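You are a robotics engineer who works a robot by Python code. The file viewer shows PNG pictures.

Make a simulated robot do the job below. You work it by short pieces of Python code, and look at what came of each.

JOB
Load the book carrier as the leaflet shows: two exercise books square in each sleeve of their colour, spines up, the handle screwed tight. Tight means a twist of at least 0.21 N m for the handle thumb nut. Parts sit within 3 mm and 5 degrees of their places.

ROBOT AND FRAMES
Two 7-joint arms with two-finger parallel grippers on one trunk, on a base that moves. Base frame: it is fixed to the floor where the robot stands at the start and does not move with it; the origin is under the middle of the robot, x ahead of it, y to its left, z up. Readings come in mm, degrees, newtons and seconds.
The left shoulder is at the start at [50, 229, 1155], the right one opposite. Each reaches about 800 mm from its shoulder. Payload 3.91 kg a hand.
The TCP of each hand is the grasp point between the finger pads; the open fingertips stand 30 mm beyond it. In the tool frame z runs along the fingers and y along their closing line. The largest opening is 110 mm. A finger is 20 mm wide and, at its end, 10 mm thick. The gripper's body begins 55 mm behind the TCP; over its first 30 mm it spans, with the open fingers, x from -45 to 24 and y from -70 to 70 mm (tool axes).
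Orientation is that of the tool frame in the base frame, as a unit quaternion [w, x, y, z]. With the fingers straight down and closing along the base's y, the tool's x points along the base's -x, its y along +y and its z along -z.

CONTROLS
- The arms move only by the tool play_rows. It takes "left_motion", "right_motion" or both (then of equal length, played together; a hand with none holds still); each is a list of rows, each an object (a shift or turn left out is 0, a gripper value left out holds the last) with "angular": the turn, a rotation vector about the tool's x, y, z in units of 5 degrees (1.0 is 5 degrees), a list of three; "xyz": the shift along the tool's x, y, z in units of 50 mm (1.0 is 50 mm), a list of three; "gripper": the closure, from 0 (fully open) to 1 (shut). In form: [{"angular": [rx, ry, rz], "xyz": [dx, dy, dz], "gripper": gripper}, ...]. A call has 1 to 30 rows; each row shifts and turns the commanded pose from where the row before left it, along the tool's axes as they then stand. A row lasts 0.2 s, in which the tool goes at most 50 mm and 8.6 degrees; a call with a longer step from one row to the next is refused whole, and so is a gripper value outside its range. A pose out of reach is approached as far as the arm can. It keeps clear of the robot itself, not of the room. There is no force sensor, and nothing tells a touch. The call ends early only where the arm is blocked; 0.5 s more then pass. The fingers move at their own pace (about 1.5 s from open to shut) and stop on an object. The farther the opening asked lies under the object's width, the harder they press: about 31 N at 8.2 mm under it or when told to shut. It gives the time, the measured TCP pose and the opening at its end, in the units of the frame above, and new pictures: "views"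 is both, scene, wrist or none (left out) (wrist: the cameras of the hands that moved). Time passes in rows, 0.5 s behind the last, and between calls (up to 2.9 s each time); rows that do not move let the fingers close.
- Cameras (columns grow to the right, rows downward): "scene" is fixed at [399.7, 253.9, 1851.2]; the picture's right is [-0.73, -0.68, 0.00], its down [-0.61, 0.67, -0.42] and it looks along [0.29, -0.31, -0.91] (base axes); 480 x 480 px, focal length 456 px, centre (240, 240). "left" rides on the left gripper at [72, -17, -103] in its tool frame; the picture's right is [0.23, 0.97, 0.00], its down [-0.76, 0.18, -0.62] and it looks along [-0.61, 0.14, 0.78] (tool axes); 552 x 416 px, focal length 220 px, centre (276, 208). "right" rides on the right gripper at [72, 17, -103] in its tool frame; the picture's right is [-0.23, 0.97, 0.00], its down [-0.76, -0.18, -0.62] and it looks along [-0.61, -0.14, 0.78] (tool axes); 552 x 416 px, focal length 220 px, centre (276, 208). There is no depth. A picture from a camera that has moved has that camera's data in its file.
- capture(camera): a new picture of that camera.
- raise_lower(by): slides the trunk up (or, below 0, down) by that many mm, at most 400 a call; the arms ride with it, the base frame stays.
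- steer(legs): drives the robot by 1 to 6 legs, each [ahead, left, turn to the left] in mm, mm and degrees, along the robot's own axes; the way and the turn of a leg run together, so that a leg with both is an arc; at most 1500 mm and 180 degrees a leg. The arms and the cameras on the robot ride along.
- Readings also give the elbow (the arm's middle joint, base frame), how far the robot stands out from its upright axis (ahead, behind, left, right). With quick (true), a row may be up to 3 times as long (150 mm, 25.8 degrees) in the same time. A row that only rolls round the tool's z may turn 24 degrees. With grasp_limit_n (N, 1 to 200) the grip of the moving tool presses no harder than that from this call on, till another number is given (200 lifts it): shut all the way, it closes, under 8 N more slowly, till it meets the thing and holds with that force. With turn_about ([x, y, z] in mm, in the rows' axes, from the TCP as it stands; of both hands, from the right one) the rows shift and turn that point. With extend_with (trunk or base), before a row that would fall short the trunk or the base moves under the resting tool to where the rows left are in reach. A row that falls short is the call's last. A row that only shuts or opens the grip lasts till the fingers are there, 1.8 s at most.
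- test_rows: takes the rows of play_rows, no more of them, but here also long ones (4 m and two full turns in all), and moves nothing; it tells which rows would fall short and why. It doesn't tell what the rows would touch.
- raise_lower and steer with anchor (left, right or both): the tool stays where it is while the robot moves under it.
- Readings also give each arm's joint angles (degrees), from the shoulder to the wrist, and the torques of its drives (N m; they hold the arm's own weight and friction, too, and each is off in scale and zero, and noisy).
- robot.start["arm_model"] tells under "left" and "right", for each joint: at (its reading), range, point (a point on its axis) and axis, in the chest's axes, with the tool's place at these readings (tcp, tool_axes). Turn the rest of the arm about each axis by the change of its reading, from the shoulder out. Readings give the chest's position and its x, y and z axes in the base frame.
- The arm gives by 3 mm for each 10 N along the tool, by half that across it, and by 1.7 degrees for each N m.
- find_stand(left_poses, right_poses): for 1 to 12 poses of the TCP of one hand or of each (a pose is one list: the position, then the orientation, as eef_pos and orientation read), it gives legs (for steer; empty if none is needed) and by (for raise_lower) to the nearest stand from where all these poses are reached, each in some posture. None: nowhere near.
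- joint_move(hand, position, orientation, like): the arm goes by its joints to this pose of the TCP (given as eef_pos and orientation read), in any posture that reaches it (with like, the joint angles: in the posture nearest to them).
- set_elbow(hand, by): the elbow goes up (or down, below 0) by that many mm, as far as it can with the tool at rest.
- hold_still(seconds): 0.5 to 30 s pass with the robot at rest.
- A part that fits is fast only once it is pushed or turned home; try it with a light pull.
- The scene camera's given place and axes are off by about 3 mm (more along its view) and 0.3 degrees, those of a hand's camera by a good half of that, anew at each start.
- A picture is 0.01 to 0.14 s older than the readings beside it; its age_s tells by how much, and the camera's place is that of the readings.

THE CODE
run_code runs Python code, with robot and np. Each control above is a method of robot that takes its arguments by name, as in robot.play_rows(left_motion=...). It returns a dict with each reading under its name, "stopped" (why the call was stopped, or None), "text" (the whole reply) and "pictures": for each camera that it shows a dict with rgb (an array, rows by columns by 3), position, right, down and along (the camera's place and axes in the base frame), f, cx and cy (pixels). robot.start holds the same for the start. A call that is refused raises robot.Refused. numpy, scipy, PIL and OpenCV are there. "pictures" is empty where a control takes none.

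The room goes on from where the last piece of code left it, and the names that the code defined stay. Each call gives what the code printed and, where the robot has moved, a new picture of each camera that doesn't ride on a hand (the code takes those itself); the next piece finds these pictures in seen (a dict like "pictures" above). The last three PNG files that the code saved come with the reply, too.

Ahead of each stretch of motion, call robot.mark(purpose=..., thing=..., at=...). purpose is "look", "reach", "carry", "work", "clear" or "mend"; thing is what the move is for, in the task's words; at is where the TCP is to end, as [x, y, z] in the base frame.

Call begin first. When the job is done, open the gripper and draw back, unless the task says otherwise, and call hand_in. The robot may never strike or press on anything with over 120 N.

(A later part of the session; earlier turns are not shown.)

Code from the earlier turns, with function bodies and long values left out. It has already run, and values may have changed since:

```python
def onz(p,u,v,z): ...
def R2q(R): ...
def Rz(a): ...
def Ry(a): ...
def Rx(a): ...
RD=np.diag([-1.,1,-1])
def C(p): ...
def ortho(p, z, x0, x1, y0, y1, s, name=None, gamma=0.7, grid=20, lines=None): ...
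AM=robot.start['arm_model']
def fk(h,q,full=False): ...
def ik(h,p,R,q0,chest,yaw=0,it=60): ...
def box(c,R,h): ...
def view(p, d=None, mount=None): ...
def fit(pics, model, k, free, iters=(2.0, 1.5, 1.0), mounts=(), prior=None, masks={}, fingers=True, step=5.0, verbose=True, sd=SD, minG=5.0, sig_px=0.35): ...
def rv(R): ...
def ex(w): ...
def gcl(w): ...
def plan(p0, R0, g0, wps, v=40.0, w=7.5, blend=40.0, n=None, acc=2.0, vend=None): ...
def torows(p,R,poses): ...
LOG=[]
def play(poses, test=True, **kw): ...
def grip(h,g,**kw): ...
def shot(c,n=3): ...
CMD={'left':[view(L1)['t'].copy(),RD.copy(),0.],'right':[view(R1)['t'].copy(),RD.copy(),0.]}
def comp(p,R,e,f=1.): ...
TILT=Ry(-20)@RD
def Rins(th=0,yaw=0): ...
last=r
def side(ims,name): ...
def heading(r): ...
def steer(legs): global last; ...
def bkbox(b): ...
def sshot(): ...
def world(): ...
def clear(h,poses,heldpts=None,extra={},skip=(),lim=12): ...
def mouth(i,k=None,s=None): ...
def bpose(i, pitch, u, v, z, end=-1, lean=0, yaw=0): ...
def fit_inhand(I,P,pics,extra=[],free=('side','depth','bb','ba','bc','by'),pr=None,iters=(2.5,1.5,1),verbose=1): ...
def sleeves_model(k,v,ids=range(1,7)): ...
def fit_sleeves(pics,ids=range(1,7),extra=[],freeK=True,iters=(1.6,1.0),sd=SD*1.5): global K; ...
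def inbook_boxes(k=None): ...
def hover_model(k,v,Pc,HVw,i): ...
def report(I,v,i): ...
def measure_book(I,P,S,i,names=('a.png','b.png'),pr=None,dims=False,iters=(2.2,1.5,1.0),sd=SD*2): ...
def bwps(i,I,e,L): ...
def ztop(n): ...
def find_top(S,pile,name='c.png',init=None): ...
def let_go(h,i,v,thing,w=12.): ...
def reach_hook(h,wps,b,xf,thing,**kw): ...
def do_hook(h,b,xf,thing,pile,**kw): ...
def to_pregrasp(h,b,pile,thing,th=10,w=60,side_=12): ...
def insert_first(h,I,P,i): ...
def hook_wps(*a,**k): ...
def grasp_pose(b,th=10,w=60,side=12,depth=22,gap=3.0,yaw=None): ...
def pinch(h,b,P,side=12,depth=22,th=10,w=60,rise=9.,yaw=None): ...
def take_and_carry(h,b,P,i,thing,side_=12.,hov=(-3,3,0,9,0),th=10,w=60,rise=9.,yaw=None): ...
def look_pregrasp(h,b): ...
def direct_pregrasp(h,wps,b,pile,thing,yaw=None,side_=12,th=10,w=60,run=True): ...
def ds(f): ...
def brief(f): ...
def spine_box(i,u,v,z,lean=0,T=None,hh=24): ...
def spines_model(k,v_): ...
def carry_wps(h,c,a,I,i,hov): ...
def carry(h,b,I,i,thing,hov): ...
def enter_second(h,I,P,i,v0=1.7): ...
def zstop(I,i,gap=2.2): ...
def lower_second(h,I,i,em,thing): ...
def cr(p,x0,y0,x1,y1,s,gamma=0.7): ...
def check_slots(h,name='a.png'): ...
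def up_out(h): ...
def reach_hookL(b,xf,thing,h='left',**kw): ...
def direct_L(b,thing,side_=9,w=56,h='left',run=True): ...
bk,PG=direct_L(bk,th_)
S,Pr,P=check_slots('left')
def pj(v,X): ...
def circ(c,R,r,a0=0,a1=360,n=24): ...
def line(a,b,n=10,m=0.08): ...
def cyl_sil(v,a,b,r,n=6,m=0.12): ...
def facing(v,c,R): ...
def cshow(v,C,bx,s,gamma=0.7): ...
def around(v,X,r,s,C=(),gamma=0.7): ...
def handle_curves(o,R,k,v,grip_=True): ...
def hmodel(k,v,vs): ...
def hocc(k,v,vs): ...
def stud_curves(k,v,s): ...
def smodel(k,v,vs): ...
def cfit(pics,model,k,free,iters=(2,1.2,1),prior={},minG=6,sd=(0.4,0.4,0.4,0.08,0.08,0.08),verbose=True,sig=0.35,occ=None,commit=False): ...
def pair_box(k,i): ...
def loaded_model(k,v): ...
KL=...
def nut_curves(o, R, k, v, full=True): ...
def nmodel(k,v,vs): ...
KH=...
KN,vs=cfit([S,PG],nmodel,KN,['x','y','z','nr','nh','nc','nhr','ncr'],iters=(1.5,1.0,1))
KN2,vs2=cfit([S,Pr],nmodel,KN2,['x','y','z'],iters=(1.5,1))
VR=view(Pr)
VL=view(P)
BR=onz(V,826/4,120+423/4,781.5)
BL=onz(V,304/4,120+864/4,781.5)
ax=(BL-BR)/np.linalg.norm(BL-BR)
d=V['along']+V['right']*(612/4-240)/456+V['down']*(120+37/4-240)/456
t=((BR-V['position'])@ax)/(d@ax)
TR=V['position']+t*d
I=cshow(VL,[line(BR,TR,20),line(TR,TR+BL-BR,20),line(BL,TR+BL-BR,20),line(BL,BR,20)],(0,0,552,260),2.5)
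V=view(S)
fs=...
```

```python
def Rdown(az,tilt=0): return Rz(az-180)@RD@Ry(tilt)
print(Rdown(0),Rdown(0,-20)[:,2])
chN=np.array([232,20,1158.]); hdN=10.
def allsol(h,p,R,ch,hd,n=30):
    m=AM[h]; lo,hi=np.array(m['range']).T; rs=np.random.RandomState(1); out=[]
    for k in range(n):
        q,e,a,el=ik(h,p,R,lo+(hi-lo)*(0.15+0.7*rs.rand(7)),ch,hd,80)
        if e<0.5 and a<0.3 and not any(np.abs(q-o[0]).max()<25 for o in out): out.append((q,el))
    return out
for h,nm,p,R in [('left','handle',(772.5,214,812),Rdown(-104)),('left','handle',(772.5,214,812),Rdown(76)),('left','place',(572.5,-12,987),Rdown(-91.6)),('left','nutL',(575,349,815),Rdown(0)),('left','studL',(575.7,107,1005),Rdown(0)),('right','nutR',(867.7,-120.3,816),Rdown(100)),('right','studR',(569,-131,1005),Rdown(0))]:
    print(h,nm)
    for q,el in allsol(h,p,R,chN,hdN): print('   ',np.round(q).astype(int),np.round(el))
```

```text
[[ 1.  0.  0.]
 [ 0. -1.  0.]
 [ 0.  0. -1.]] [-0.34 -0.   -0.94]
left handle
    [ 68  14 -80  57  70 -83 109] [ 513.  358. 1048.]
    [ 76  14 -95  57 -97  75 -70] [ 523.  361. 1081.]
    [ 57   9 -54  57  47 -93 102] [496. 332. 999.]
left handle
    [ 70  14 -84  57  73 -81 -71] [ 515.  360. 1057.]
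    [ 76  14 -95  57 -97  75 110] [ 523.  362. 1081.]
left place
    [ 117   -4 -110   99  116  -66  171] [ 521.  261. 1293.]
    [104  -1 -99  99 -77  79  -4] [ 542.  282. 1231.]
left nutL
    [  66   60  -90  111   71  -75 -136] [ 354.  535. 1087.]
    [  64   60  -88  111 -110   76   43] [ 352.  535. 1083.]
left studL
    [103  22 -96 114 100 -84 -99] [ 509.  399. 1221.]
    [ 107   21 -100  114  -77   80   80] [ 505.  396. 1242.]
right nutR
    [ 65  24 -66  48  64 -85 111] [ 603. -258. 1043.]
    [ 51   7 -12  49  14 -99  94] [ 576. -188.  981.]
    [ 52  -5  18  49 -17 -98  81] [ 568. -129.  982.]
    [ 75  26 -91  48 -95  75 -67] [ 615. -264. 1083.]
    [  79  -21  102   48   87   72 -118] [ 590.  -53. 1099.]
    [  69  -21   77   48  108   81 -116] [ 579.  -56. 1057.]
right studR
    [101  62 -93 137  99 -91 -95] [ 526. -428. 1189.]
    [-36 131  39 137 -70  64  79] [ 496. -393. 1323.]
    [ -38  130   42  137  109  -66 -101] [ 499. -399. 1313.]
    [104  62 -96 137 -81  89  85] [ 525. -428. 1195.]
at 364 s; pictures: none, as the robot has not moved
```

```python
ch=np.array(last['chest position']); hd=heading(last)
cL=CMD['left'][0].copy(); cR=CMD['right'][0].copy()
print(CMD['right'][1])
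wL=[(cL+[-2,0,45],None,None,25),((505,55,1060),Rins(40,10),gcl(35),50),((540,78,1068),Rdown(35,18),gcl(50),40),((561,92,1060),Rdown(66),gcl(56))]
wR=[((420,-290,1045),Rins(45,50),gcl(80),50),((315,-316,1070),Rdown(80),gcl(46))]
def trk(h,wps,ch,hd,q=None,p0=None,R0=None,g=0,every=2,**pk):
    ps=plan(CMD[h][0] if p0 is None else p0,CMD[h][1] if R0 is None else R0,g,wps,**pk); q=np.array(last[h+'_joint angles'],float) if q is None else q
    for j,(p,R,_) in enumerate(ps):
        q,e,a,el=ik(h,p,R,q,ch,hd,14)
        if j%every==0 or j==len(ps)-1 or e>1: print('  ',j,np.round(p),np.round(q).astype(int),round(e+a,1),np.round(el))
    return q
print(Rdown(0,18)[:,2])
qL=trk('left',wL,ch,hd,v=38,w=8); print(); qR=trk('right',wR,ch,hd,v=38,w=8,every=1)
```

```text
[[ 0.15  0.67  0.73]
 [ 0.14 -0.74  0.65]
 [ 0.98 -0.   -0.21]]
[ 0.31  0.   -0.95]
   0 [475.  39. 969.] [ 45  27 -88 122 -44 -90 -94] 0.0 [278. 344. 959.]
   2 [ 480.   42. 1015.] [  38   22  -69  128  -34  -91 -113] 0.0 [262. 319. 931.]
   4 [ 491.   48. 1036.] [  42   14  -58  127  -17 -104 -123] 0.0 [287. 281. 939.]
   6 [ 503.   54. 1055.] [  58   14  -57  121   10 -115 -113] 10.3 [ 339.  281. 1006.]
   8 [ 517.   63. 1063.] [  91   23  -82  111   54 -105  -82] 0.0 [ 367.  324. 1167.]
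   10 [ 530.   71. 1066.] [108  22 -97  99  79 -92 -76] 0.0 [ 356.  320. 1245.]
   12 [ 543.   80. 1067.] [ 109   21 -100   88   92  -91  -76] 0.0 [ 356.  312. 1253.]
   14 [ 552.   86. 1063.] [107  21 -99  81  99 -92 -69] 0.0 [ 359.  313. 1244.]
   16 [ 560.   91. 1060.] [105  22 -96  75 103 -93 -63] 0.0 [ 361.  316. 1232.]
   17 [ 561.   92. 1060.] [104  22 -96  74 103 -93 -62] 0.0 [ 362.  316. 1229.]

   0 [ 467. -276. 1003.] [  34   92  -58  125 -147   -9   41] 0.0 [  94. -550. 1157.]
   1 [ 458. -279. 1011.] [  -3  101  -22  127 -142  -10   43] 0.0 [ 102. -545. 1210.]
   2 [ 447. -282. 1021.] [ -10  120  -19  128 -123  -17   34] 0.0 [ 125. -511. 1301.]
   3 [ 435. -286. 1032.] [ -11  135  -20  129 -124  -22   42] 0.0 [ 139. -464. 1364.]
   4 [ 422. -289. 1041.] [  -9  144  -21  129 -134  -25   56] 0.0 [ 139. -428. 1398.]
   5 [ 408. -293. 1047.] [  -7  147  -21  129 -149  -27   70] 4.6 [ 130. -414. 1410.]
   6 [ 393. -297. 1052.] [  -5  147  -20  130 -163  -29   81] 12.0 [ 120. -414. 1412.]
   7 [ 377. -301. 1055.] [  -4  147  -20  130 -164  -34   85] 34.3 [ 116. -414. 1412.]
   8 [ 362. -304. 1059.] [  -3  147  -20  130 -164  -38   86] 57.6 [ 112. -414. 1413.]
   9 [ 346. -308. 1063.] [  -2  147  -19  130 -164  -44   87] 81.3 [ 107. -414. 1414.]
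   10 [ 331. -312. 1066.] [   0  147  -19  129 -164  -50   88] 105.7 [ 101. -414. 1414.]
   11 [ 319. -315. 1069.] [   1  147  -18  128 -164  -54   88] 124.2 [  95. -414. 1415.]
   12 [ 315. -316. 1070.] [   1  147  -18  127 -164  -56   88] 130.5 [  93. -414. 1415.]
at 364 s; pictures: none, as the robot has not moved
```

```python
def fkw(h,q,ch,hd):
    t,R=fk(h,np.array(q,float))[:2]; return ch+Rz(hd)@t,Rz(hd)@R
def jposes(h,q1,p1,R1,g1,n,via=None):
    q0=np.array(last[h+'_joint angles'],float); p0,R0,g0=CMD[h]
    a0=fkw(h,q0,ch,hd); a1=fkw(h,q1,ch,hd); out=[]
    s=np.linspace(0,1,n+1)[1:]; s=0.6*s+0.4*(3*s**2-2*s**3)
    for f in s:
        q=q0+f*(q1-q0)+(0 if via is None else 4*f*(1-f)*np.array(via)); p,R=fkw(h,q,ch,hd)
        out.append((p+(1-f)*(p0-a0[0])+f*(p1-a1[0]),ex((1-f)*rv(R0@a0[1].T)+f*rv(R1@a1[1].T))@R,g0+f*(g1-g0)))
    return out
def steps(h,ps):
    pr=[CMD[h]]+list(ps); return max(np.linalg.norm(b[0]-a[0]) for a,b in zip(pr,pr[1:])),max(np.degrees(np.linalg.norm(rv(a[1].T@b[1]))) for a,b in zip(pr,pr[1:]))
def test(d):
    return robot.test_rows(**{h+'_motion':torows(CMD[h][0],CMD[h][1],v) for h,v in d.items()})['text']
pR=np.array([315,-316,1070.]); RR=Rdown(80)
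q1,e,a,el=ik('right',pR,RR,[90,70,-90,130,-90,90,0],ch,hd); print(np.round(q1),e,a,el)
psR=jposes('right',q1,pR,RR,gcl(46),18)
for p,R,g in psR[::2]: print(np.round(p),np.round(R[:,2],2))
print(steps('right',psR),clear('right',psR,lim=40)); print(test({'right':psR}))
for d in (150,-150): print(d,test({'right':psR+[(pR,RR@Rz(d*f/4),0.5) for f in (1,2,3,4)]})[:200])
wL=[(cL+[-2,0,42],None,None,25),((515,80,1045),Rins(38,10),gcl(35),50),((548,95,1056),Rdown(35,18),gcl(50),40),((561,92,1055),Rdown(66),gcl(56))]
psL=plan(*CMD['left'],wL,v=38,w=8); print(len(psL),clear('left',psL,lim=40)); print(test({'left':psL}))
```

```text
[106.  82. -83. 135. -71. 105. -24.] 1.6633378991627446e-13 3.3856911604411696e-14 [ 137.32 -544.12 1177.41]
[ 477. -278. 1002.] [ 0.75  0.62 -0.24]
[ 488. -284. 1006.] [ 0.77  0.55 -0.32]
[ 493. -289. 1010.] [ 0.77  0.47 -0.44]
[ 486. -291. 1013.] [ 0.71  0.4  -0.57]
[ 466. -290. 1017.] [ 0.61  0.35 -0.71]
[ 435. -290. 1024.] [ 0.47  0.29 -0.83]
[ 398. -293. 1035.] [ 0.31  0.22 -0.92]
[ 360. -300. 1049.] [ 0.16  0.13 -0.98]
[ 328. -311. 1063.] [ 0.05  0.04 -1.  ]
close: {} rows 18
(np.float64(20.51450396083801), np.float64(6.896636179430036)) {}
every row is in reach
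150 every row is in reach
-150 every row is in reach
close: {('fing', 'bk1'): (7.6, 0), ('fing', 'bk2'): (6.0, 0), ('fing', 'bk3'): (8.7, 0), ('fing', 'bk4'): (36.1, 0)} rows 18
18 {('fing', 'bk1'): (7.6, 0), ('fing', 'bk2'): (6.0, 0), ('fing', 'bk3'): (8.7, 0), ('fing', 'bk4'): (36.1, 0)}
every row is in reach
at 364 s; pictures: scene
```

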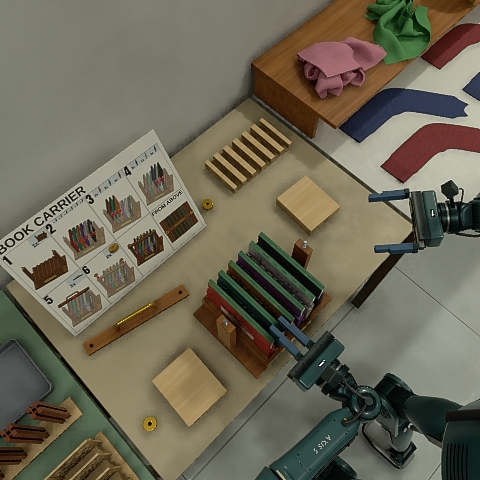

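```python
robot.mark(purpose='reach',thing='handle',at=[772.5,214,812])
play({'left':psL,'right':psR})
r=steer([[207,13,10]])
print(r['text'][:600])
```

```text
left t=368.5 pos [ 561.9   91.5 1055. ] err [ 0.9 -0.5  0. ] rot [ 0.22 -0.13 -0.18] w 55.5 q [89, 20, -72, 75, 84, -107, -61] elb [372, 309, 1162] ch 1160.2
right t=368.5 pos [ 316.5 -315.9 1070.8] err [1.5 0.1 0.8] rot [0.01 0.16 0.02] w 46.5 q [67, 79, -41, 135, -74, 112, -22] elb [154, -539, 1148] ch 1160.2
chest [ 232.9   21.8 1161.3] 10.50983943849091
left t=370.4 pos [ 742.5  216.  1054.8] err [ 0.77 -1.17 -1.3 ] rot [ 0.07 -0.09 -0.12] w 55.5 q [89, 20, -72, 75, 84, -107, -61] elb [516, 396, 1161] ch 1161.3
right t=370.4 pos [ 572.3 -227.5 1071.7] err [0.79 0.31 0.6 ] rot [-0.08  0.08  0.01] w 46.5 q [67, 79, -41, 135, -74, 112, -22] elb [452, -476, 1145] ch 1161.3
time: 370.4
left_eef_pos: [742.5, 216.0, 1054.8]
left_orientation: [0.0, 0.788, 0.616, 0.001]
left_grip_width: 55.5
left_joint angles: [88.8, 20.2, -72.0, 74.7, 83.9, -106.6, -61.1]
left_joint torques: [18.15, 1.82, 4.94, 0.17, -0.04, 0.09, 0.16]
left_elbow: [515.9, 396.4, 1160.8]
right_eef_pos: [572.3, -227.5, 1071.7]
right_orientation: [0.0, 0.706, 0.708, -0.001]
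right_grip_width: 46.5
right_joint angles: [66.7, 78.6, -40.9, 135.0, -73.9, 111.5, -22.1]
right_joint torques: [6.09, 4.26, 4.3, -0.98, -0.03, 0.2, 0.01]
right_elbow: [452.5, -476.5, 1145.1]
trunk travel left (down, up): [-381.0, 1
at 370 s; pictures: scene
```

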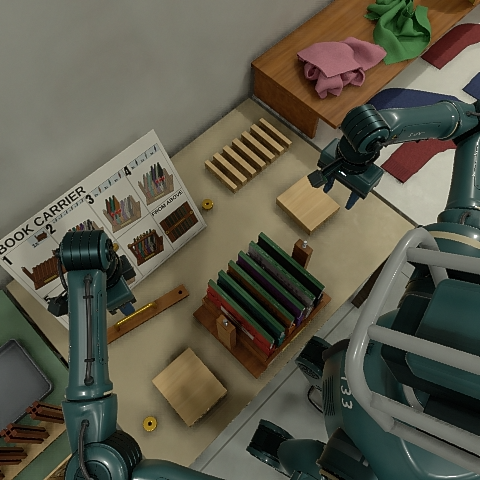

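```python
ch=np.array(last['chest position']); hd=heading(last)
ZT=780.5
HG=np.array([KH['x'],KH['y'],ZT+30+1.2]); RG=Rdown(90+KH['a'])
pO=np.array([567.,-192.,1035.]); RO_=Rdown(90)
pl=plan(*CMD['left'],[(HG+[-4,0,110],RG,gcl(56),60),(HG+[0,0,28],RG,None)],v=38,w=7,vend=4)
pr_=plan(*CMD['right'],[(pO,RO_,None)],n=len(pl))
print(len(pl),test({'left':pl,'right':pr_}))
play({'left':pl,'right':pr_})
P=shot('left'); Pr=shot('right'); S=sshot()
side([cr(P,0,0,552,300,1.7),cr(Pr,0,0,552,300,1.7)],'a.png')
```

```text
9 every row is in reach
left t=372.6 pos [772.8 213.9 839.6] err [ 0.35 -0.03 -0.1 ] rot [ 0.07 -0.09 -0.04] w 55.5 q [72, 14, -82, 60, 74, -84, -69] elb [519, 365, 1067] ch 1156.0
right t=372.6 pos [ 568.1 -191.7 1035.2] err [1.1 0.3 0.2] rot [-0.08  0.08  0.16] w 46.5 q [64, 72, -44, 138, -80, 110, -14] elb [484, -462, 1122] ch 1156.0
at 373 s; pictures: scene, a.png
```

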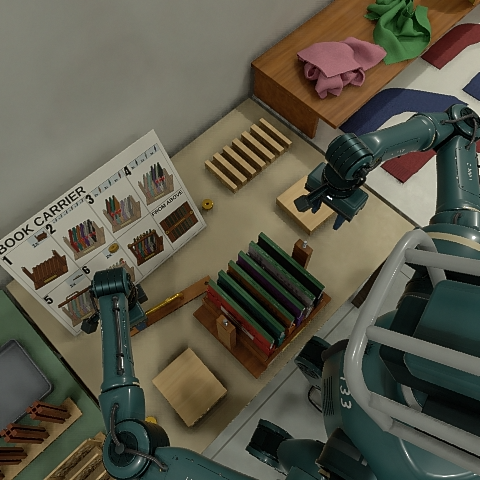

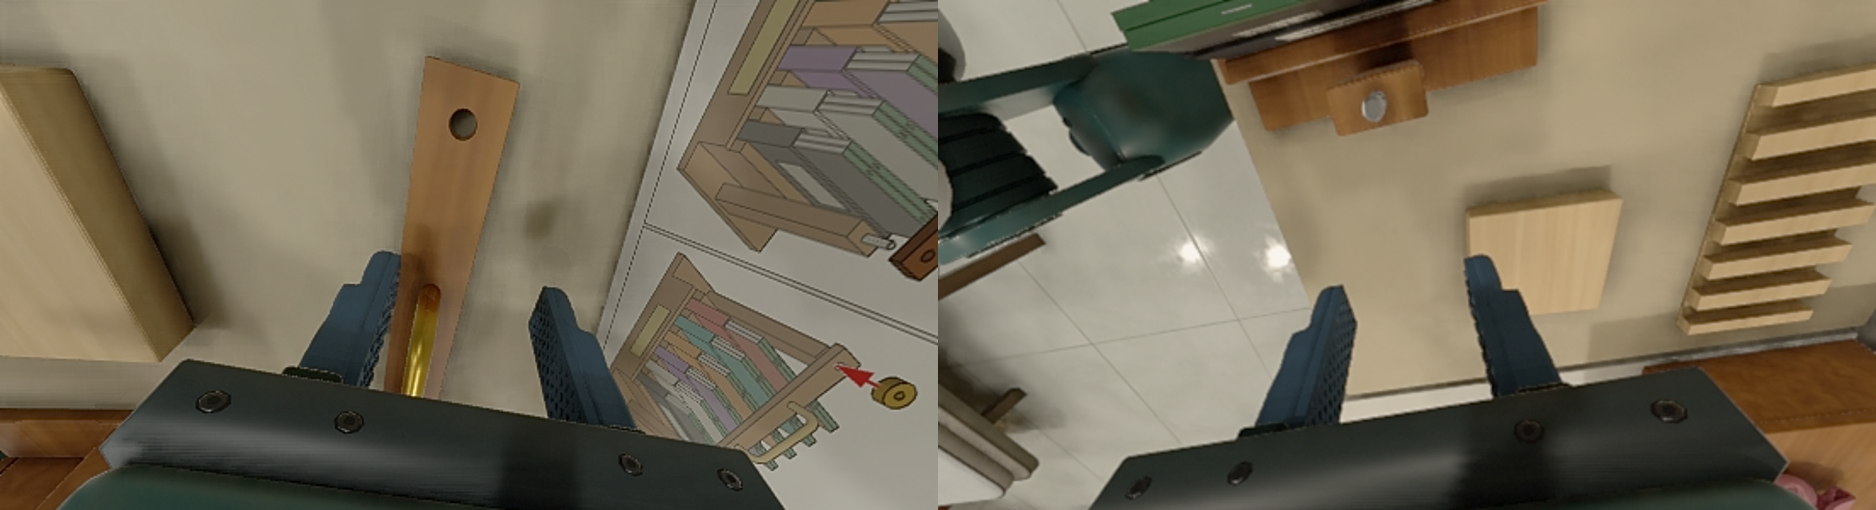

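```python
print(LOG[-1] if LOG else None if False else '')
ortho(view(S),790,500,950,-200,420,2.2,'c.png')
VL=view(P); print('hole',onz(VL,462/1.7,124/1.7,790),'leg',onz(VL,429/1.7,292/1.7,790), 'ends',onz(VL,428/1.7,57/1.7,790),onz(VL,518/1.7,83/1.7,790))
print(P.get('age_s'),S.get('age_s'))
S2=sshot(); P2=shot('left')
print(np.abs(S2['rgb'].astype(int)-S['rgb']).mean(),np.abs(P2['rgb'].astype(int)-P['rgb']).mean())
side([cr(seen['scene'],75,255,235,375,5.5),cr(r['pictures']['scene'],75,255,235,375,5.5)],'b.png')
```

```text
('right', array([ 567., -192., 1035.]), array([[ 0.,  1., -0.],
       [ 1.,  0.,  0.],
       [-0.,  0., -1.]]), array([ 568.1, -191.7, 1035.2]), array([[-0.,  1., -0.],
       [ 1.,  0., -0.],
       [-0., -0., -1.]]), {'stopped': None, 'text': "time: 372.6\nleft_eef_pos: [772.8, 213.9, 839.6]\nleft_orientation: [0.0, 0.788, 0.616, 0.001]\nleft_grip_width: 55.5\nleft_joint angles: [72.3, 14.4, -82.5, 59.8, 73.6, -83.8, -69.4]\nleft_joint torques: [18.01, 1.65, 4.64, 1.22, -0.18, 0.09, 0.14]\nleft_elbow: [518.6, 364.6, 1066.9]\nright_eef_pos: [568.1, -191.7, 1035.2]\nright_orientation: [0.0, 0.706, 0.708, -0.001]\nright_grip_width: 46.5\nright_joint angles: [63.5, 71.6, -43.9, 138.4, -79.5, 109.8, -14.2]\nright_joint torques: [6.65, 4.65, 4.11, -0.69, 0.06, 0.13, -0.04]\nright_elbow: [483.5, -462.2, 1122.3]\nleft joints allow a turn about the tool's z of: [100.0, -250.0]\nright joints allow a turn about the tool's z of: [180.0, -160.0]\ntrunk travel left (down, up): [-375.0, 128.0]\nrobot x, y, heading: [233.6, 19.5, 10.4]\nstands out: [626.0, 295.0, 354.0, 587.0]\nchest position: [233.2, 21.2, 1156.0]\nchest axes: [[0.9832, 0.1825, 0.0], [-0.1825, 0.9832, 0.0], [0.0, 0.0, 1.0]]", 'time': 372.6, 'left_eef_pos': [772.8, 213.9, 839.6], 'left_orientation':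 [0.0, 0.788, 0.616, 0.001], 'left_grip_width': 55.5, 'left_joint angles': [72.3, 14.4, -82.5, 59.8, 73.6, -83.8, -69.4], 'left_joint torques': [18.01, 1.65, 4.64, 1.22, -0.18, 0.09, 0.14], 'left_elbow': [518.6, 364.6, 1066.9], 'right_eef_pos': [568.1, -191.7, 1035.2], 'right_orientation': [0.0, 0.706, 0.708, -0.001], 'right_grip_width': 46.5, 'right_joint angles': [63.5, 71.6, -43.9, 138.4, -79.5, 109.8, -14.2], 'right_joint torques': [6.65, 4.65, 4.11, -0.69, 0.06, 0.13, -0.04], 'right_elbow': [483.5, -462.2, 1122.3], "left joints allow a turn about the tool's z of": [100.0, -250.0], "right joints allow a turn about the tool's z of": [180.0, -160.0], 'trunk travel left (down, up)': [-375.0, 128.0], 'robot x, y, heading': [233.6, 19.5, 10.4], 'stands out': [626.0, 295.0, 354.0, 587.0], 'chest position': [233.2, 21.2, 1156.0], 'chest axes': [[0.9832, 0.1825, 0.0], [-0.1825, 0.9832, 0.0], [0.0, 0.0, 1.0]], 'pictures': {}})
hole [771.44 270.   790.  ] leg [754.24 203.09 790.  ] ends [760.96 288.75 790.  ] [790.48 281.49 790.  ]
0.03 0.093
0.49947627314814813 6.188488538182832
at 373 s; pictures: c.png, b.png
```

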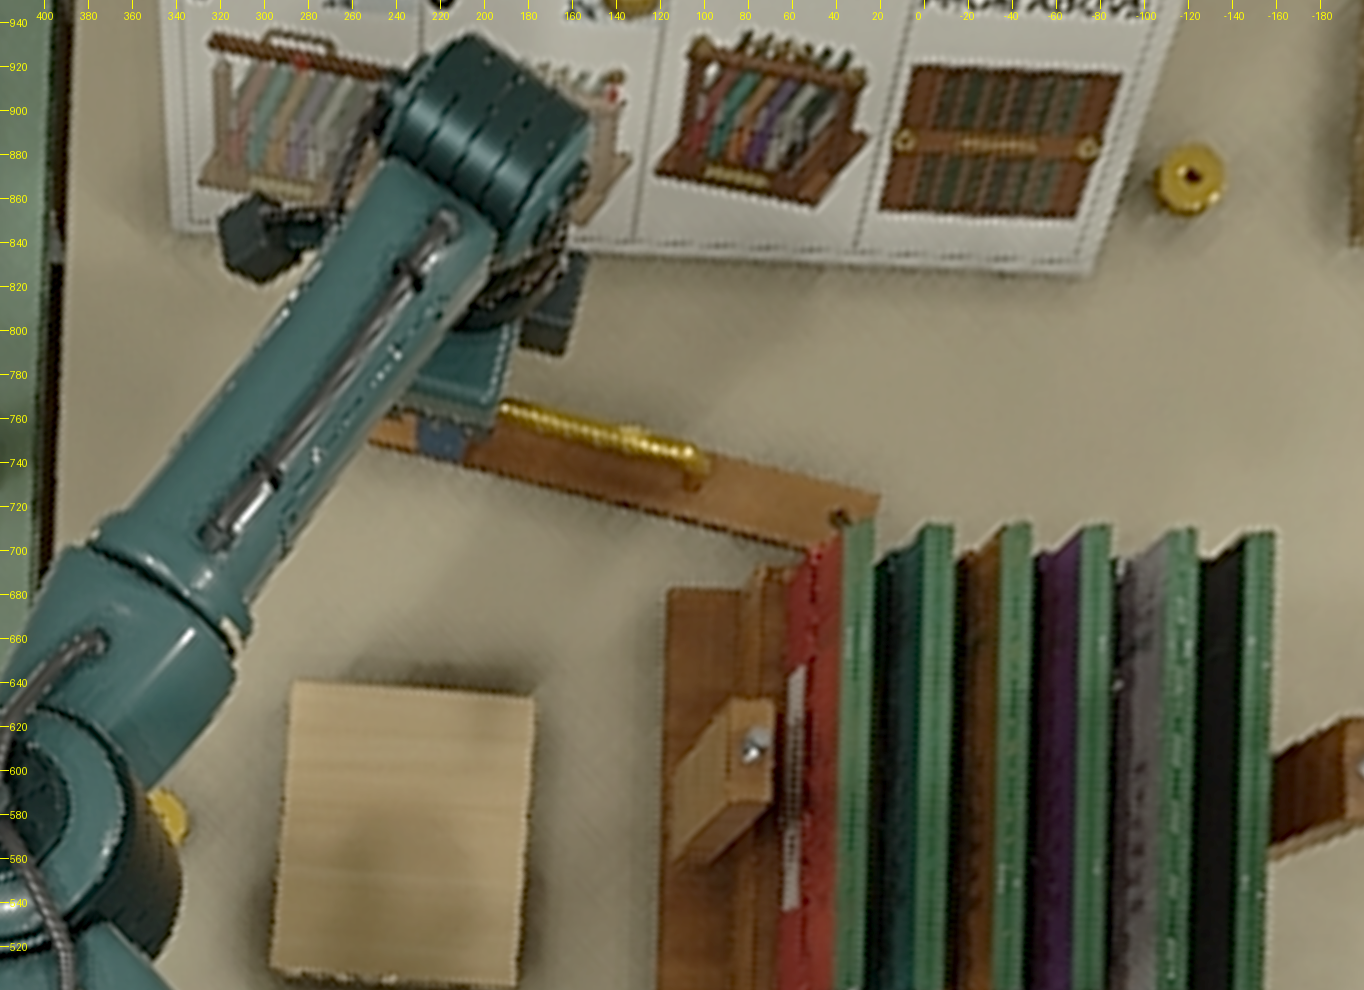

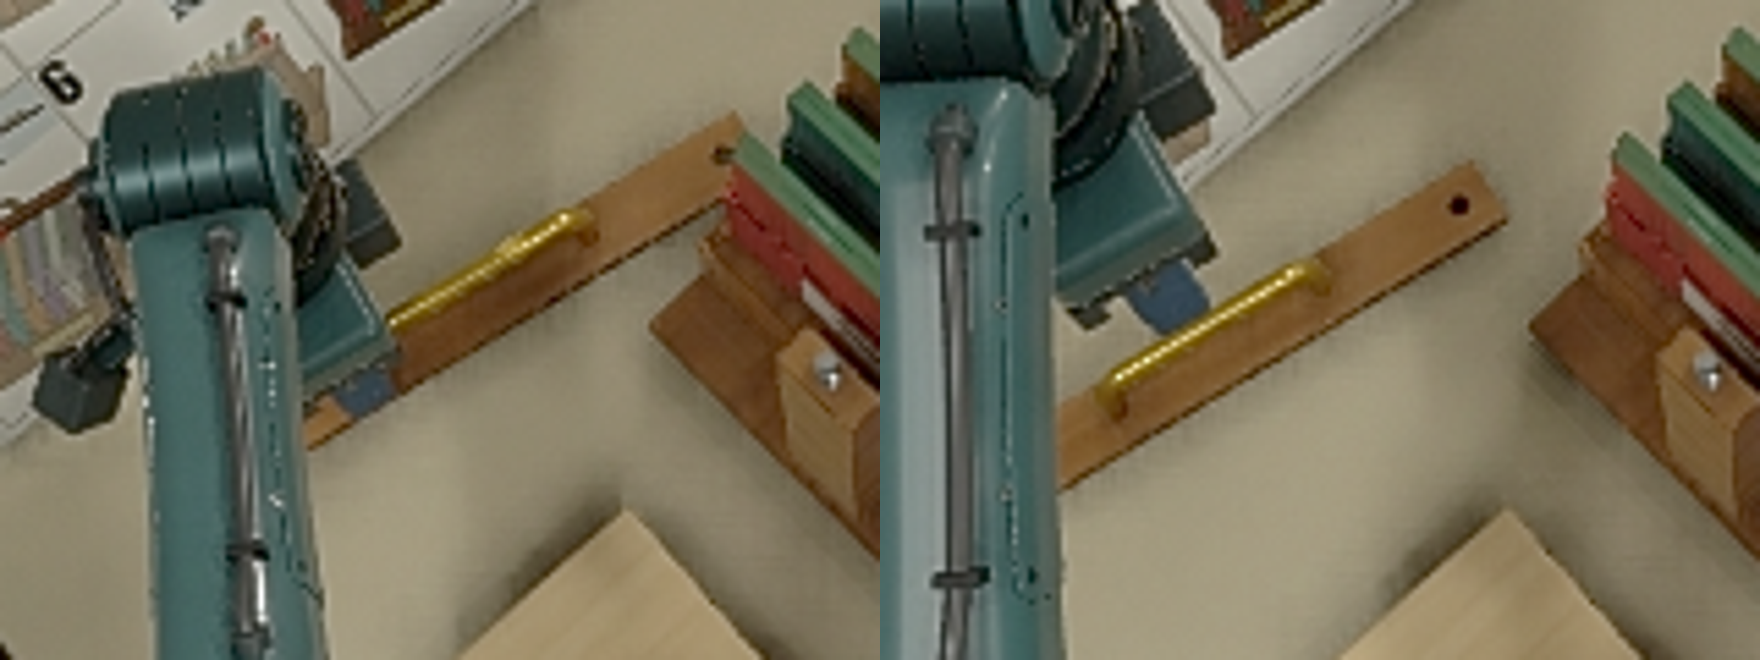

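```python
P=shot('left'); S=sshot()
KH2=dict(KH,x=742.5,y=154.5,z=ZT,T=9.5,bot_left=0)
def hocc2(k,v,vs):
    W=world(); return [W[n] for n in W if n not in('table','table2','leaf','stuffL','nutL')]+([pair_box(KL,i) for i in range(1,7)])
KH2,vs=cfit([S,P],hmodel,KH2,['x','y','a'],iters=(4,2.5,1.5),occ=hocc2)
KH2,vs=cfit([S,P],hmodel,KH2,['x','y','a','z','W','hr','L','gl','gh'],iters=(1.5,1),occ=hocc2,prior={'W':(31.9,0.3),'L':(269.6,0.5),'z':(780.5,0.7)})
side([cshow(vs[0],hmodel(KH2,vs[0],vs),(110,260,230,350),7),cshow(vs[1],hmodel(KH2,vs[1],vs),(190,20,370,250),4)],'a.png')
print(np.abs(P2['rgb'].astype(int)-P['rgb']).mean())
```

```text
x=742.78(0.20) y=154.04(0.26) a=-14.12(0.10)
   [('scene', 70, 0.12), ('left', 55, 0.29)] [array([ 0.29, -0.31, -0.01, -0.01,  0.  ,  0.01])]
x=742.75(0.24) y=154.09(0.29) a=-14.21(0.10) z=780.54(0.59) W=31.68(0.17) hr=4.93(0.08) L=269.51(0.24) gl=50.01(0.66) gh=49.64(1.14)
   [('scene', 71, 0.13), ('left', 54, 0.14)] [array([ 0.24, -0.32,  0.13, -0.  ,  0.01,  0.04])]
2.09186872909699
at 373 s; pictures: a.png
```

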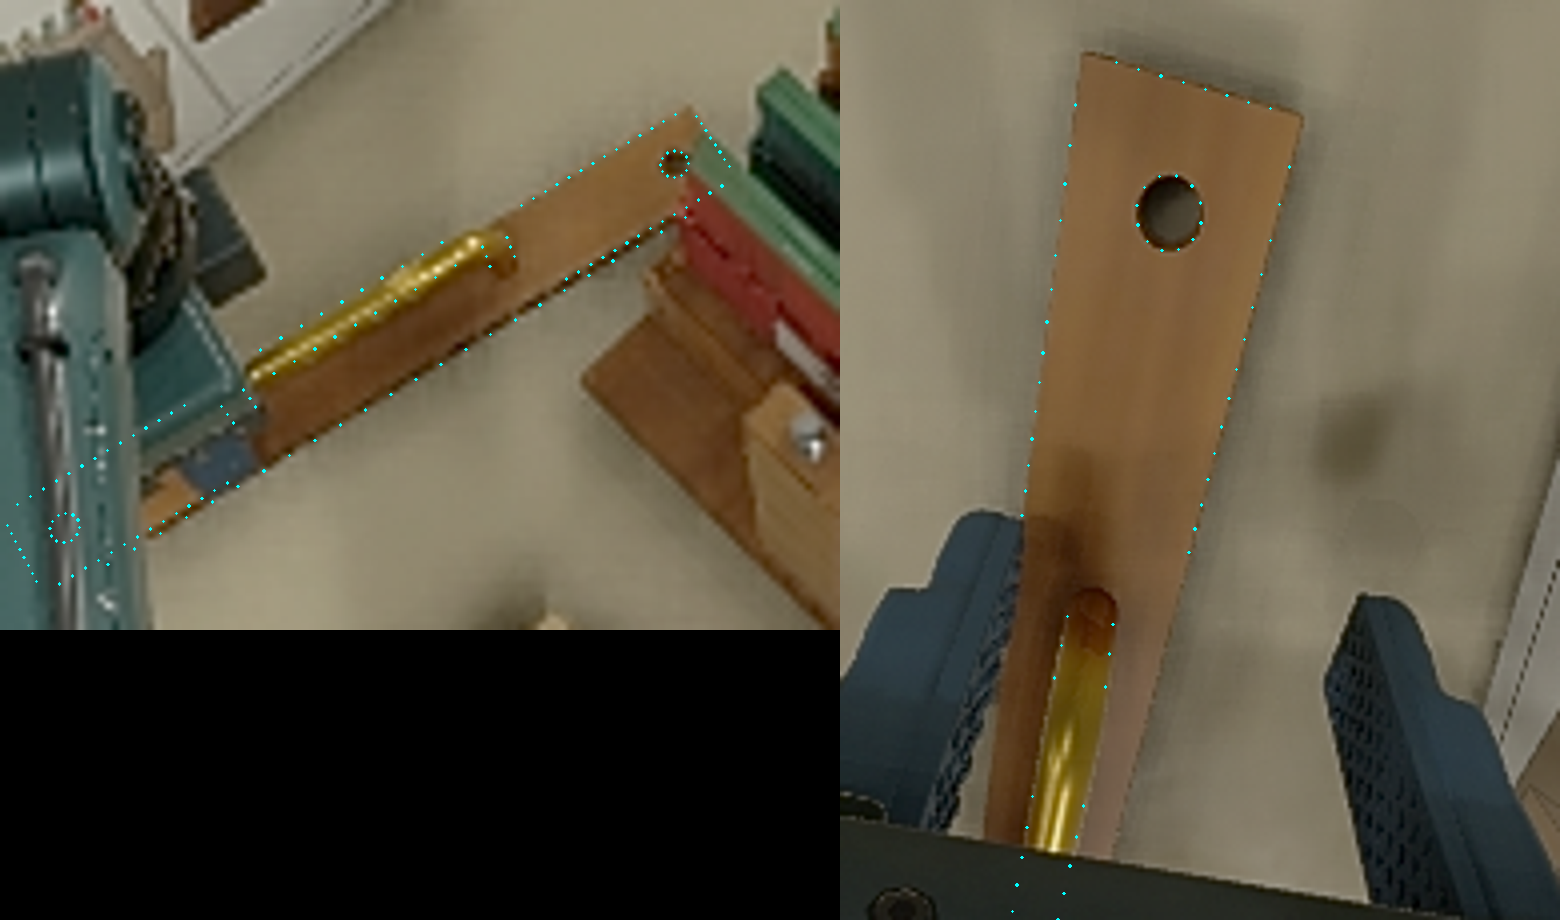

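```python
KH.update(W=31.7,hr=4.95,L=269.5,T=9.5,hs=119.0,gl=50.,gh=44.)
HG=np.array([KH2['x'],KH2['y'],ZT+30+1.3]); RG=Rdown(90+KH2['a'])
e=(np.array([0.4,-0.2,0.]),np.eye(3))
robot.mark(purpose='reach',thing='handle',at=HG.tolist())
pg,_=comp(HG,RG,e)
ps=plan(*CMD['left'],[(pg+[0,0,24],RG,gcl(52),16),(pg,RG,gcl(48))],v=18,w=5,vend=3)
print(len(ps),clear('left',ps,lim=25))
play({'left':ps})
P=shot('left'); S=sshot()
k3,vs=cfit([S,P],hmodel,dict(KH2,**{n:KH[n] for n in('W','hr','L','gl','gh')}),['x','y','a'],iters=(2,1.2),occ=hocc2)
v=vs[1]; o=np.array([k3['x'],k3['y'],ZT]); print('bar in tool',v['R'].T@(o-v['t']),'tip z',v['t'][2]-30)
side([cshow(vs[0],hmodel(k3,vs[0],vs),(110,260,230,350),7),cshow(vs[1],hmodel(k3,vs[1],vs),(190,0,370,250),3.6)],'a.png')
```

```text
close: {('body', 'leaf'): (0.9, 0), ('fing', 'leaf'): (23.4, 0), ('fing', 'table'): (6.8, 7)} rows 8
8 {('body', 'leaf'): (0.9, 0), ('fing', 'leaf'): (23.4, 0), ('fing', 'table'): (6.8, 7)}
left t=374.5 pos [744.4 155.2 809.5] err [ 2.05  0.91 -2.3 ] rot [ 0.14 -0.18 -0.33] w 48.3 q [68, 11, -84, 65, 70, -83, -60] elb [515, 346, 1046] ch 1156.0
x=742.82(0.24) y=154.01(0.24) a=-14.19(0.12)
   [('scene', 49, 0.07), ('left', 25, 0.32)] [array([-0.1 , -0.23,  0.14,  0.01, -0.  ,  0.  ])]
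bar in tool [-1.04 -1.28 29.87] tip z 780.3777443769427
at 375 s; pictures: scene, a.png
```

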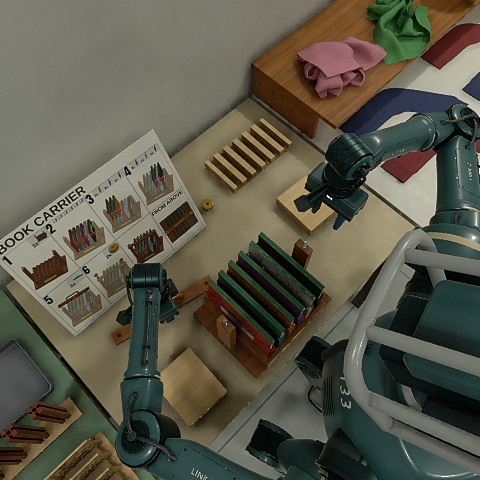

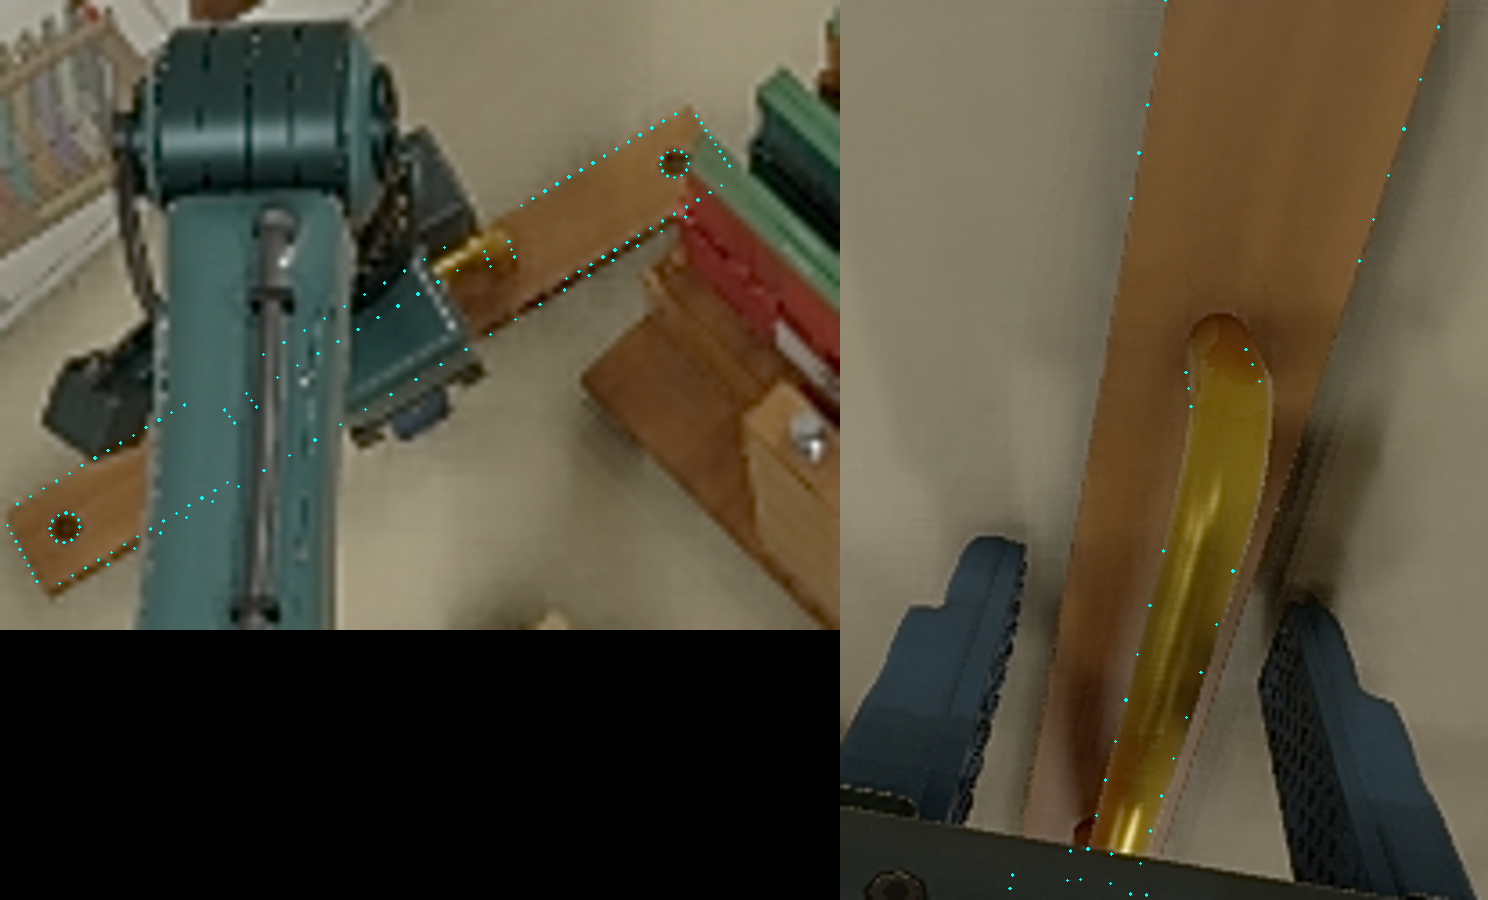

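```python
_world=world
def world():
    W=_world()
    for n in ('leaf','table'): W.pop(n,None)
    W['table']=box((750,-22,770.5),Rz(-2.1),(306,431,10))
    Q=Rz(-2.6)@Ry(29.6); W['leaf']=box(np.array([839,132,781.])+Q@np.array([1,0,151]),Q,(1.5,209,151))
    W['riserL']=box((571,237,796),Rz(-4),(65,56,16))
    return W
def studs(k=None):
    k=k or KL; o=np.array([k['x'],k['y'],0.]); d=Rz(k['yaw'])[:,1]
    return o+d*119.1,o-d*119.1
ZP=955.5; ZS=979.5
IH=dict(hx=-1.0,hy=0.,hz=29.9,ha=0.,hb=0.,hc=0.)
QH=np.array([[0,1,0],[1,0,0],[0,0,-1.]])   # handle axes in the tool frame
def h_in_tool(I): return np.array([I['hx'],I['hy'],I['hz']]),Rx(I['ha'])@Ry(I['hb'])@Rz(I['hc'])@QH
def tool_for_handle(I,o,R):
    t,Q=h_in_tool(I); Rt=R@Q.T; return o-Rt@t,Rt
def hpose(z,du=0,dv=0,yaw=0,tilt=0):
    R=Rz(KL['yaw']); return np.array([KL['x'],KL['y'],z])+R@np.array([du,dv,0]),R@Rz(yaw)@Rx(tilt)
ph,Rh=tool_for_handle(IH,*hpose(ZS+7)); print(ph,Rh)
hp=np.array([[x,y,z] for x in (-135,-90,-45,0,45,90,135) for y in(-16,16) for z in (30,20)],float)
c=CMD['left'][0].copy()
ps=plan(c,CMD['left'][1],1.0,[(c+[6,0,215],None,None,70),((ph[0]+25,ph[1]+22,1048),Rh,None,35),(ph+[0,0,14],Rh,None,8),(ph,Rh,None)],v=36,w=6,vend=3)
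print(len(ps),clear('left',ps,hp,lim=30)); print(test({'left':ps}))
```

```text
[ 572.48  -11.04 1016.4 ] [[ 0.03  1.    0.  ]
 [ 1.   -0.03  0.  ]
 [ 0.    0.   -1.  ]]
close: {('fing', 'table'): (5.8, 0), ('held', 'base'): (14.4, 0), ('held', 'crate'): (14.4, 0), ('held', 'sl2'): (25.4, 0), ('held', 'table'): (5.8, 0), ('held', 'studpostR'): (17.9, 14), ('held', 'studpostL'): (18.9, 14)} rows 15
15 {('fing', 'table'): (5.8, 0), ('held', 'base'): (14.4, 0), ('held', 'crate'): (14.4, 0), ('held', 'sl2'): (25.4, 0), ('held', 'table'): (5.8, 0), ('held', 'studpostR'): (17.9, 14), ('held', 'studpostL'): (18.9, 14)}
every row is in reach
at 375 s; pictures: scene
```

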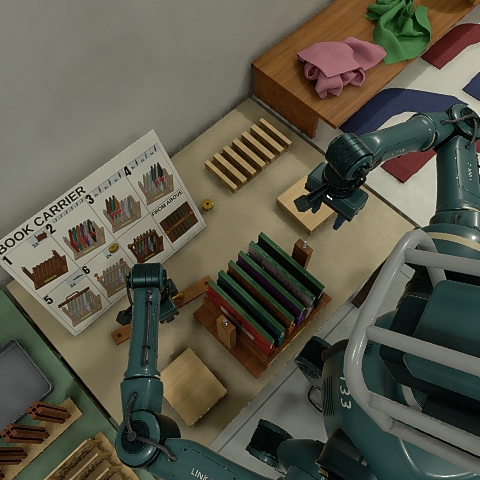

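```python
Pr0=shot('right')
grip('left',1.0)
assert 27<last['left_grip_width']<34
robot.mark(purpose='carry',thing='handle',at=tool_for_handle(IH,*hpose(ZP))[0].tolist())
play({'left':ps})
P=shot('left'); Pr=shot('right'); S=sshot()
side([cr(P,0,0,552,300,1.7),cr(Pr,0,0,552,300,1.7)],'a.png')
side([cr(Pr0,206,20,306,120,7),cr(Pr,206,20,306,120,7),cr(S,195,295,255,355,9)],'b.png')
```

```text
left t=375.3 pos [744.3 155.1 809.5] err [ 1.95  0.81 -2.3 ] rot [ 0.14 -0.18 -0.33] w 31.4 q [68, 11, -84, 65, 70, -83, -60] elb [515, 346, 1046] ch 1156.0
left t=378.6 pos [ 572.8  -12.2 1015.4] err [ 0.32 -1.16 -1.  ] rot [-0.08 -0.08  0.09] w 31.4 q [90, -2, -82, 98, 92, -98, -2] elb [548, 285, 1159] ch 1155.1
at 379 s; pictures: scene, a.png, b.png
```

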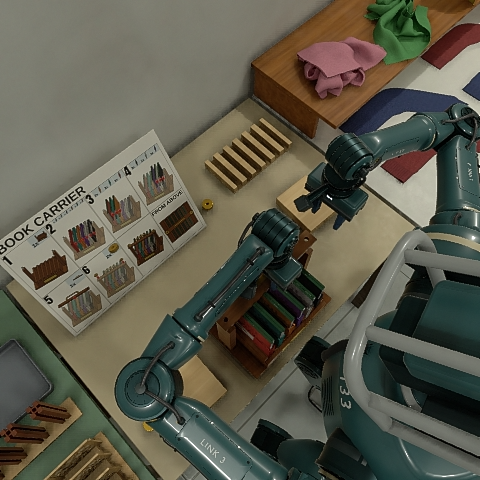

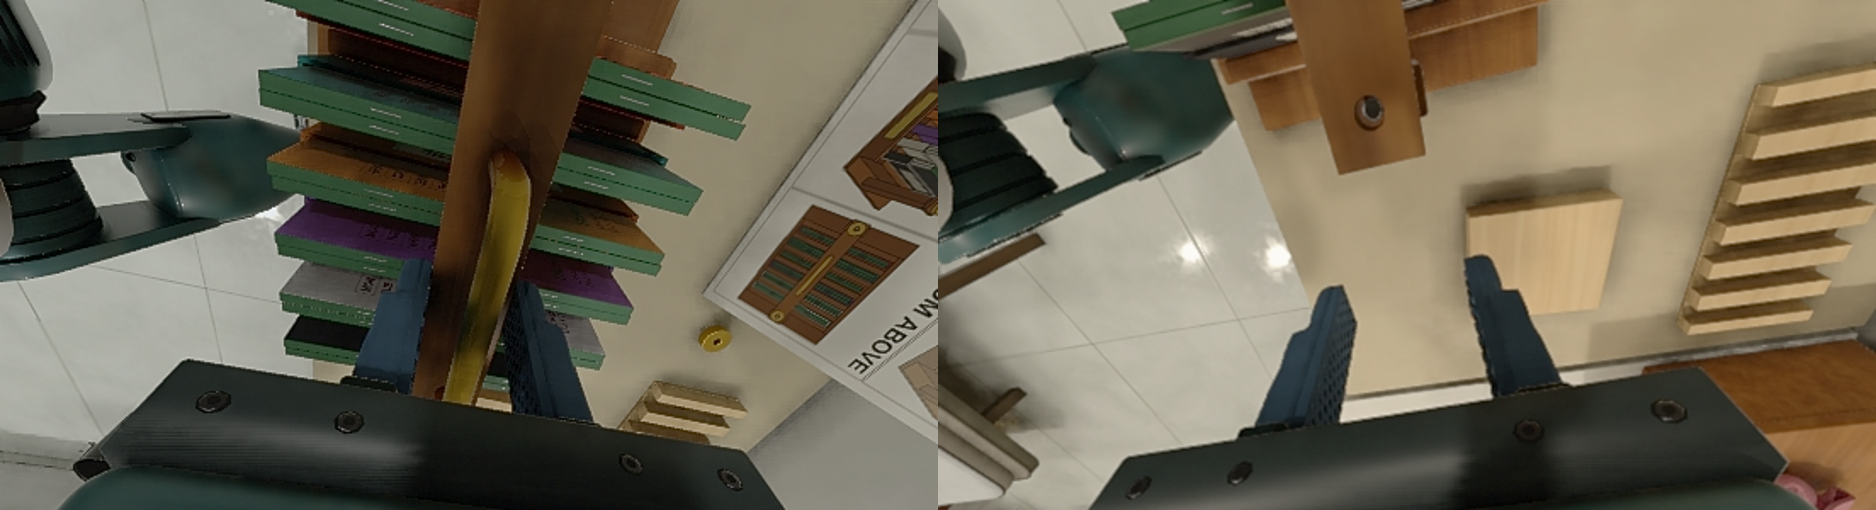

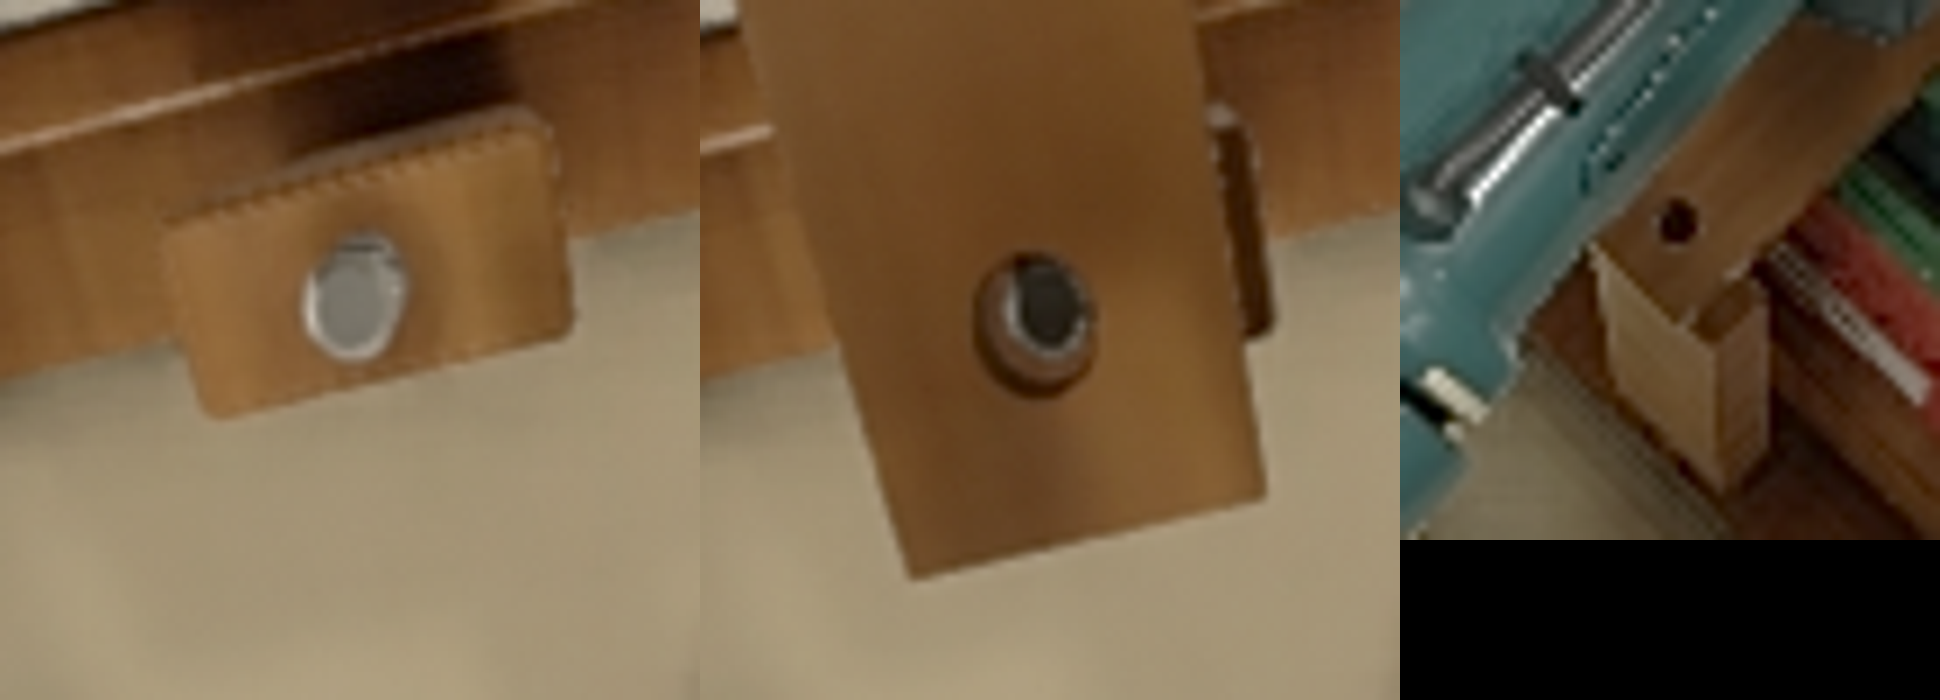

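```python
def bar_boxes(o,R):
    return [box(o+R@np.array([0,0,KH['T']/2]),R,(KH['W']/2+1,KH['L']/2+1,KH['T']/2)),box(o+R@np.array([0,0,28]),R,(5.5,56,22))]
def refine(pics,extra,k=None,free=(),verbose=1,sd=(.7,.7,.7,.15,.15,.15),pr=0.6):
    k=k or KL
    def m(kk,v):
        B,E=loaded_model(kk,v); return B+list(extra),E
    k2,_,dd,Ms=fit(pics,m,k,list(free),iters=(2,1.2,1),prior={n:(k[n],pr if n!='yaw' else pr/2) for n in free},verbose=verbose,step=4,sd=np.array(sd))
    for p,d in zip([p for p in pics if p['cam']!='scene'],dd): p['d']=d
    return k2
def hp_of(k): return np.array([k['x'],k['y'],k['z']]),Rz(k['a'])@Rx(k['b'])@Ry(k['c'])
def hmodel6(k,v,vs): return handle_curves(*hp_of(k),k,v,grip_=False)+([circ(hp_of(k)[0]+hp_of(k)[1]@np.array([0,50,k['T']]),hp_of(k)[1],4.6,30,150,7)] if v['cam']=='left' else [])
def measure_handle(P,Pr,S,name='a.png',free=('x','y','yaw')):
    global KL
    v=view(P); t,Q=h_in_tool(IH); o=v['t']+v['R']@t; R=v['R']@Q
    KL=refine([S,P,Pr],bar_boxes(o,R),free=free,verbose=2)
    v=view(P); o=v['t']+v['R']@t; R=v['R']@Q
    from scipy.spatial.transform import Rotation as Ro
    a,b,c=Ro.from_matrix(R).as_euler('ZXY',degrees=True)
    k=dict(KH,x=o[0],y=o[1],z=o[2],a=a,b=b,c=c,bot_left=0,bot_right=0,bot_scene=0)
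    print('  from hand',o,a,b,c)
    k,vs=cfit([S,P,Pr],hmodel6,k,list('xyzabc'),iters=(2.5,1.5,1),prior={'z':(o[2],0.6),'b':(b,0.4),'c':(c,0.5)},sd=(.15,.15,.2,.04,.04,.04))
    o,R=hp_of(k); sL,sR=studs(); Rk=Rz(KL['yaw'])
    for nm,s,sg in (('L',sL,1),('R',sR,-1)):
        hq=o+R@np.array([0,sg*KH['hs'],0]); print('  hole',nm,'u,v off',(Rk.T@(hq-s))[:2],'z',hq[2])
    C=lambda v:hmodel6(k,v,vs)+[circ(s+[0,0,ZS],np.eye(3),2.8,n=10) for s in(sL,sR)]
    side([around(vs[0],sL+[0,0,990],18,16,C(vs[0])),cshow(vs[1],C(vs[1]),(220,0,380,200),3),around(vs[2],sR+[0,0,985],42,7,C(vs[2]))],name)
    return k,vs
kh,vs=measure_handle(P,Pr,S)
Pr0['d']=Pr['d']
def tipmodel(k,v,vs): return [circ(np.array([k['x'],k['y'],ZS-1.0]),np.eye(3),k['r'],-200,20,14)]
sL,sR=studs(); kt,v0=cfit([Pr0],tipmodel,dict(x=sR[0],y=sR[1],r=3.8),['x','y','r'],sd=(.01,)*3+(.001,)*3); print(sR)
around(v0[0],sR+[0,0,ZS],20,16,tipmodel(kt,None,None)+[circ(sR+[0,0,ZP],np.eye(3),4,n=16)]).save('b.png')
```

```text
x=572.42(0.13) y=-12.16(0.13) yaw=-1.54(0.08)
  scene 266 med 0.22;  left 599 med 0.26;  right 136 med 0.23;
   d [-0.09 -0.29 -0.81  0.08  0.1  -0.01]
   d [-0.3   1.26 -0.3  -0.02  0.1  -0.05]
  from hand [572.09 -13.18 984.6 ] -1.5719137796976337 0.03396163539499232 -0.004628474251956831
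x=571.78(0.16) y=-11.47(0.18) z=984.54(0.42) a=-1.21(0.08) b=0.04(0.24) c=-0.01(0.48)
   [('scene', 2, 0.13), ('left', 7, 0.24), ('right', 33, 0.13)] [array([-0.09, -0.29, -0.8 ,  0.08,  0.1 , -0.01]), array([-0.3 ,  1.26, -0.3 , -0.02,  0.1 , -0.05])]
  hole L u,v off [-1.33  0.57] z 984.6142863144048
  hole R u,v off [0.02 0.77] z 984.4585316699072
x=569.46(0.11) y=-130.25(0.18) r=4.27(0.12)
   [('right', 14, 0.16)] [array([-0.3 ,  1.26, -0.3 , -0.02,  0.1 , -0.05])]
[ 569.23 -131.21    0.  ]
at 379 s; pictures: a.png, b.png
```

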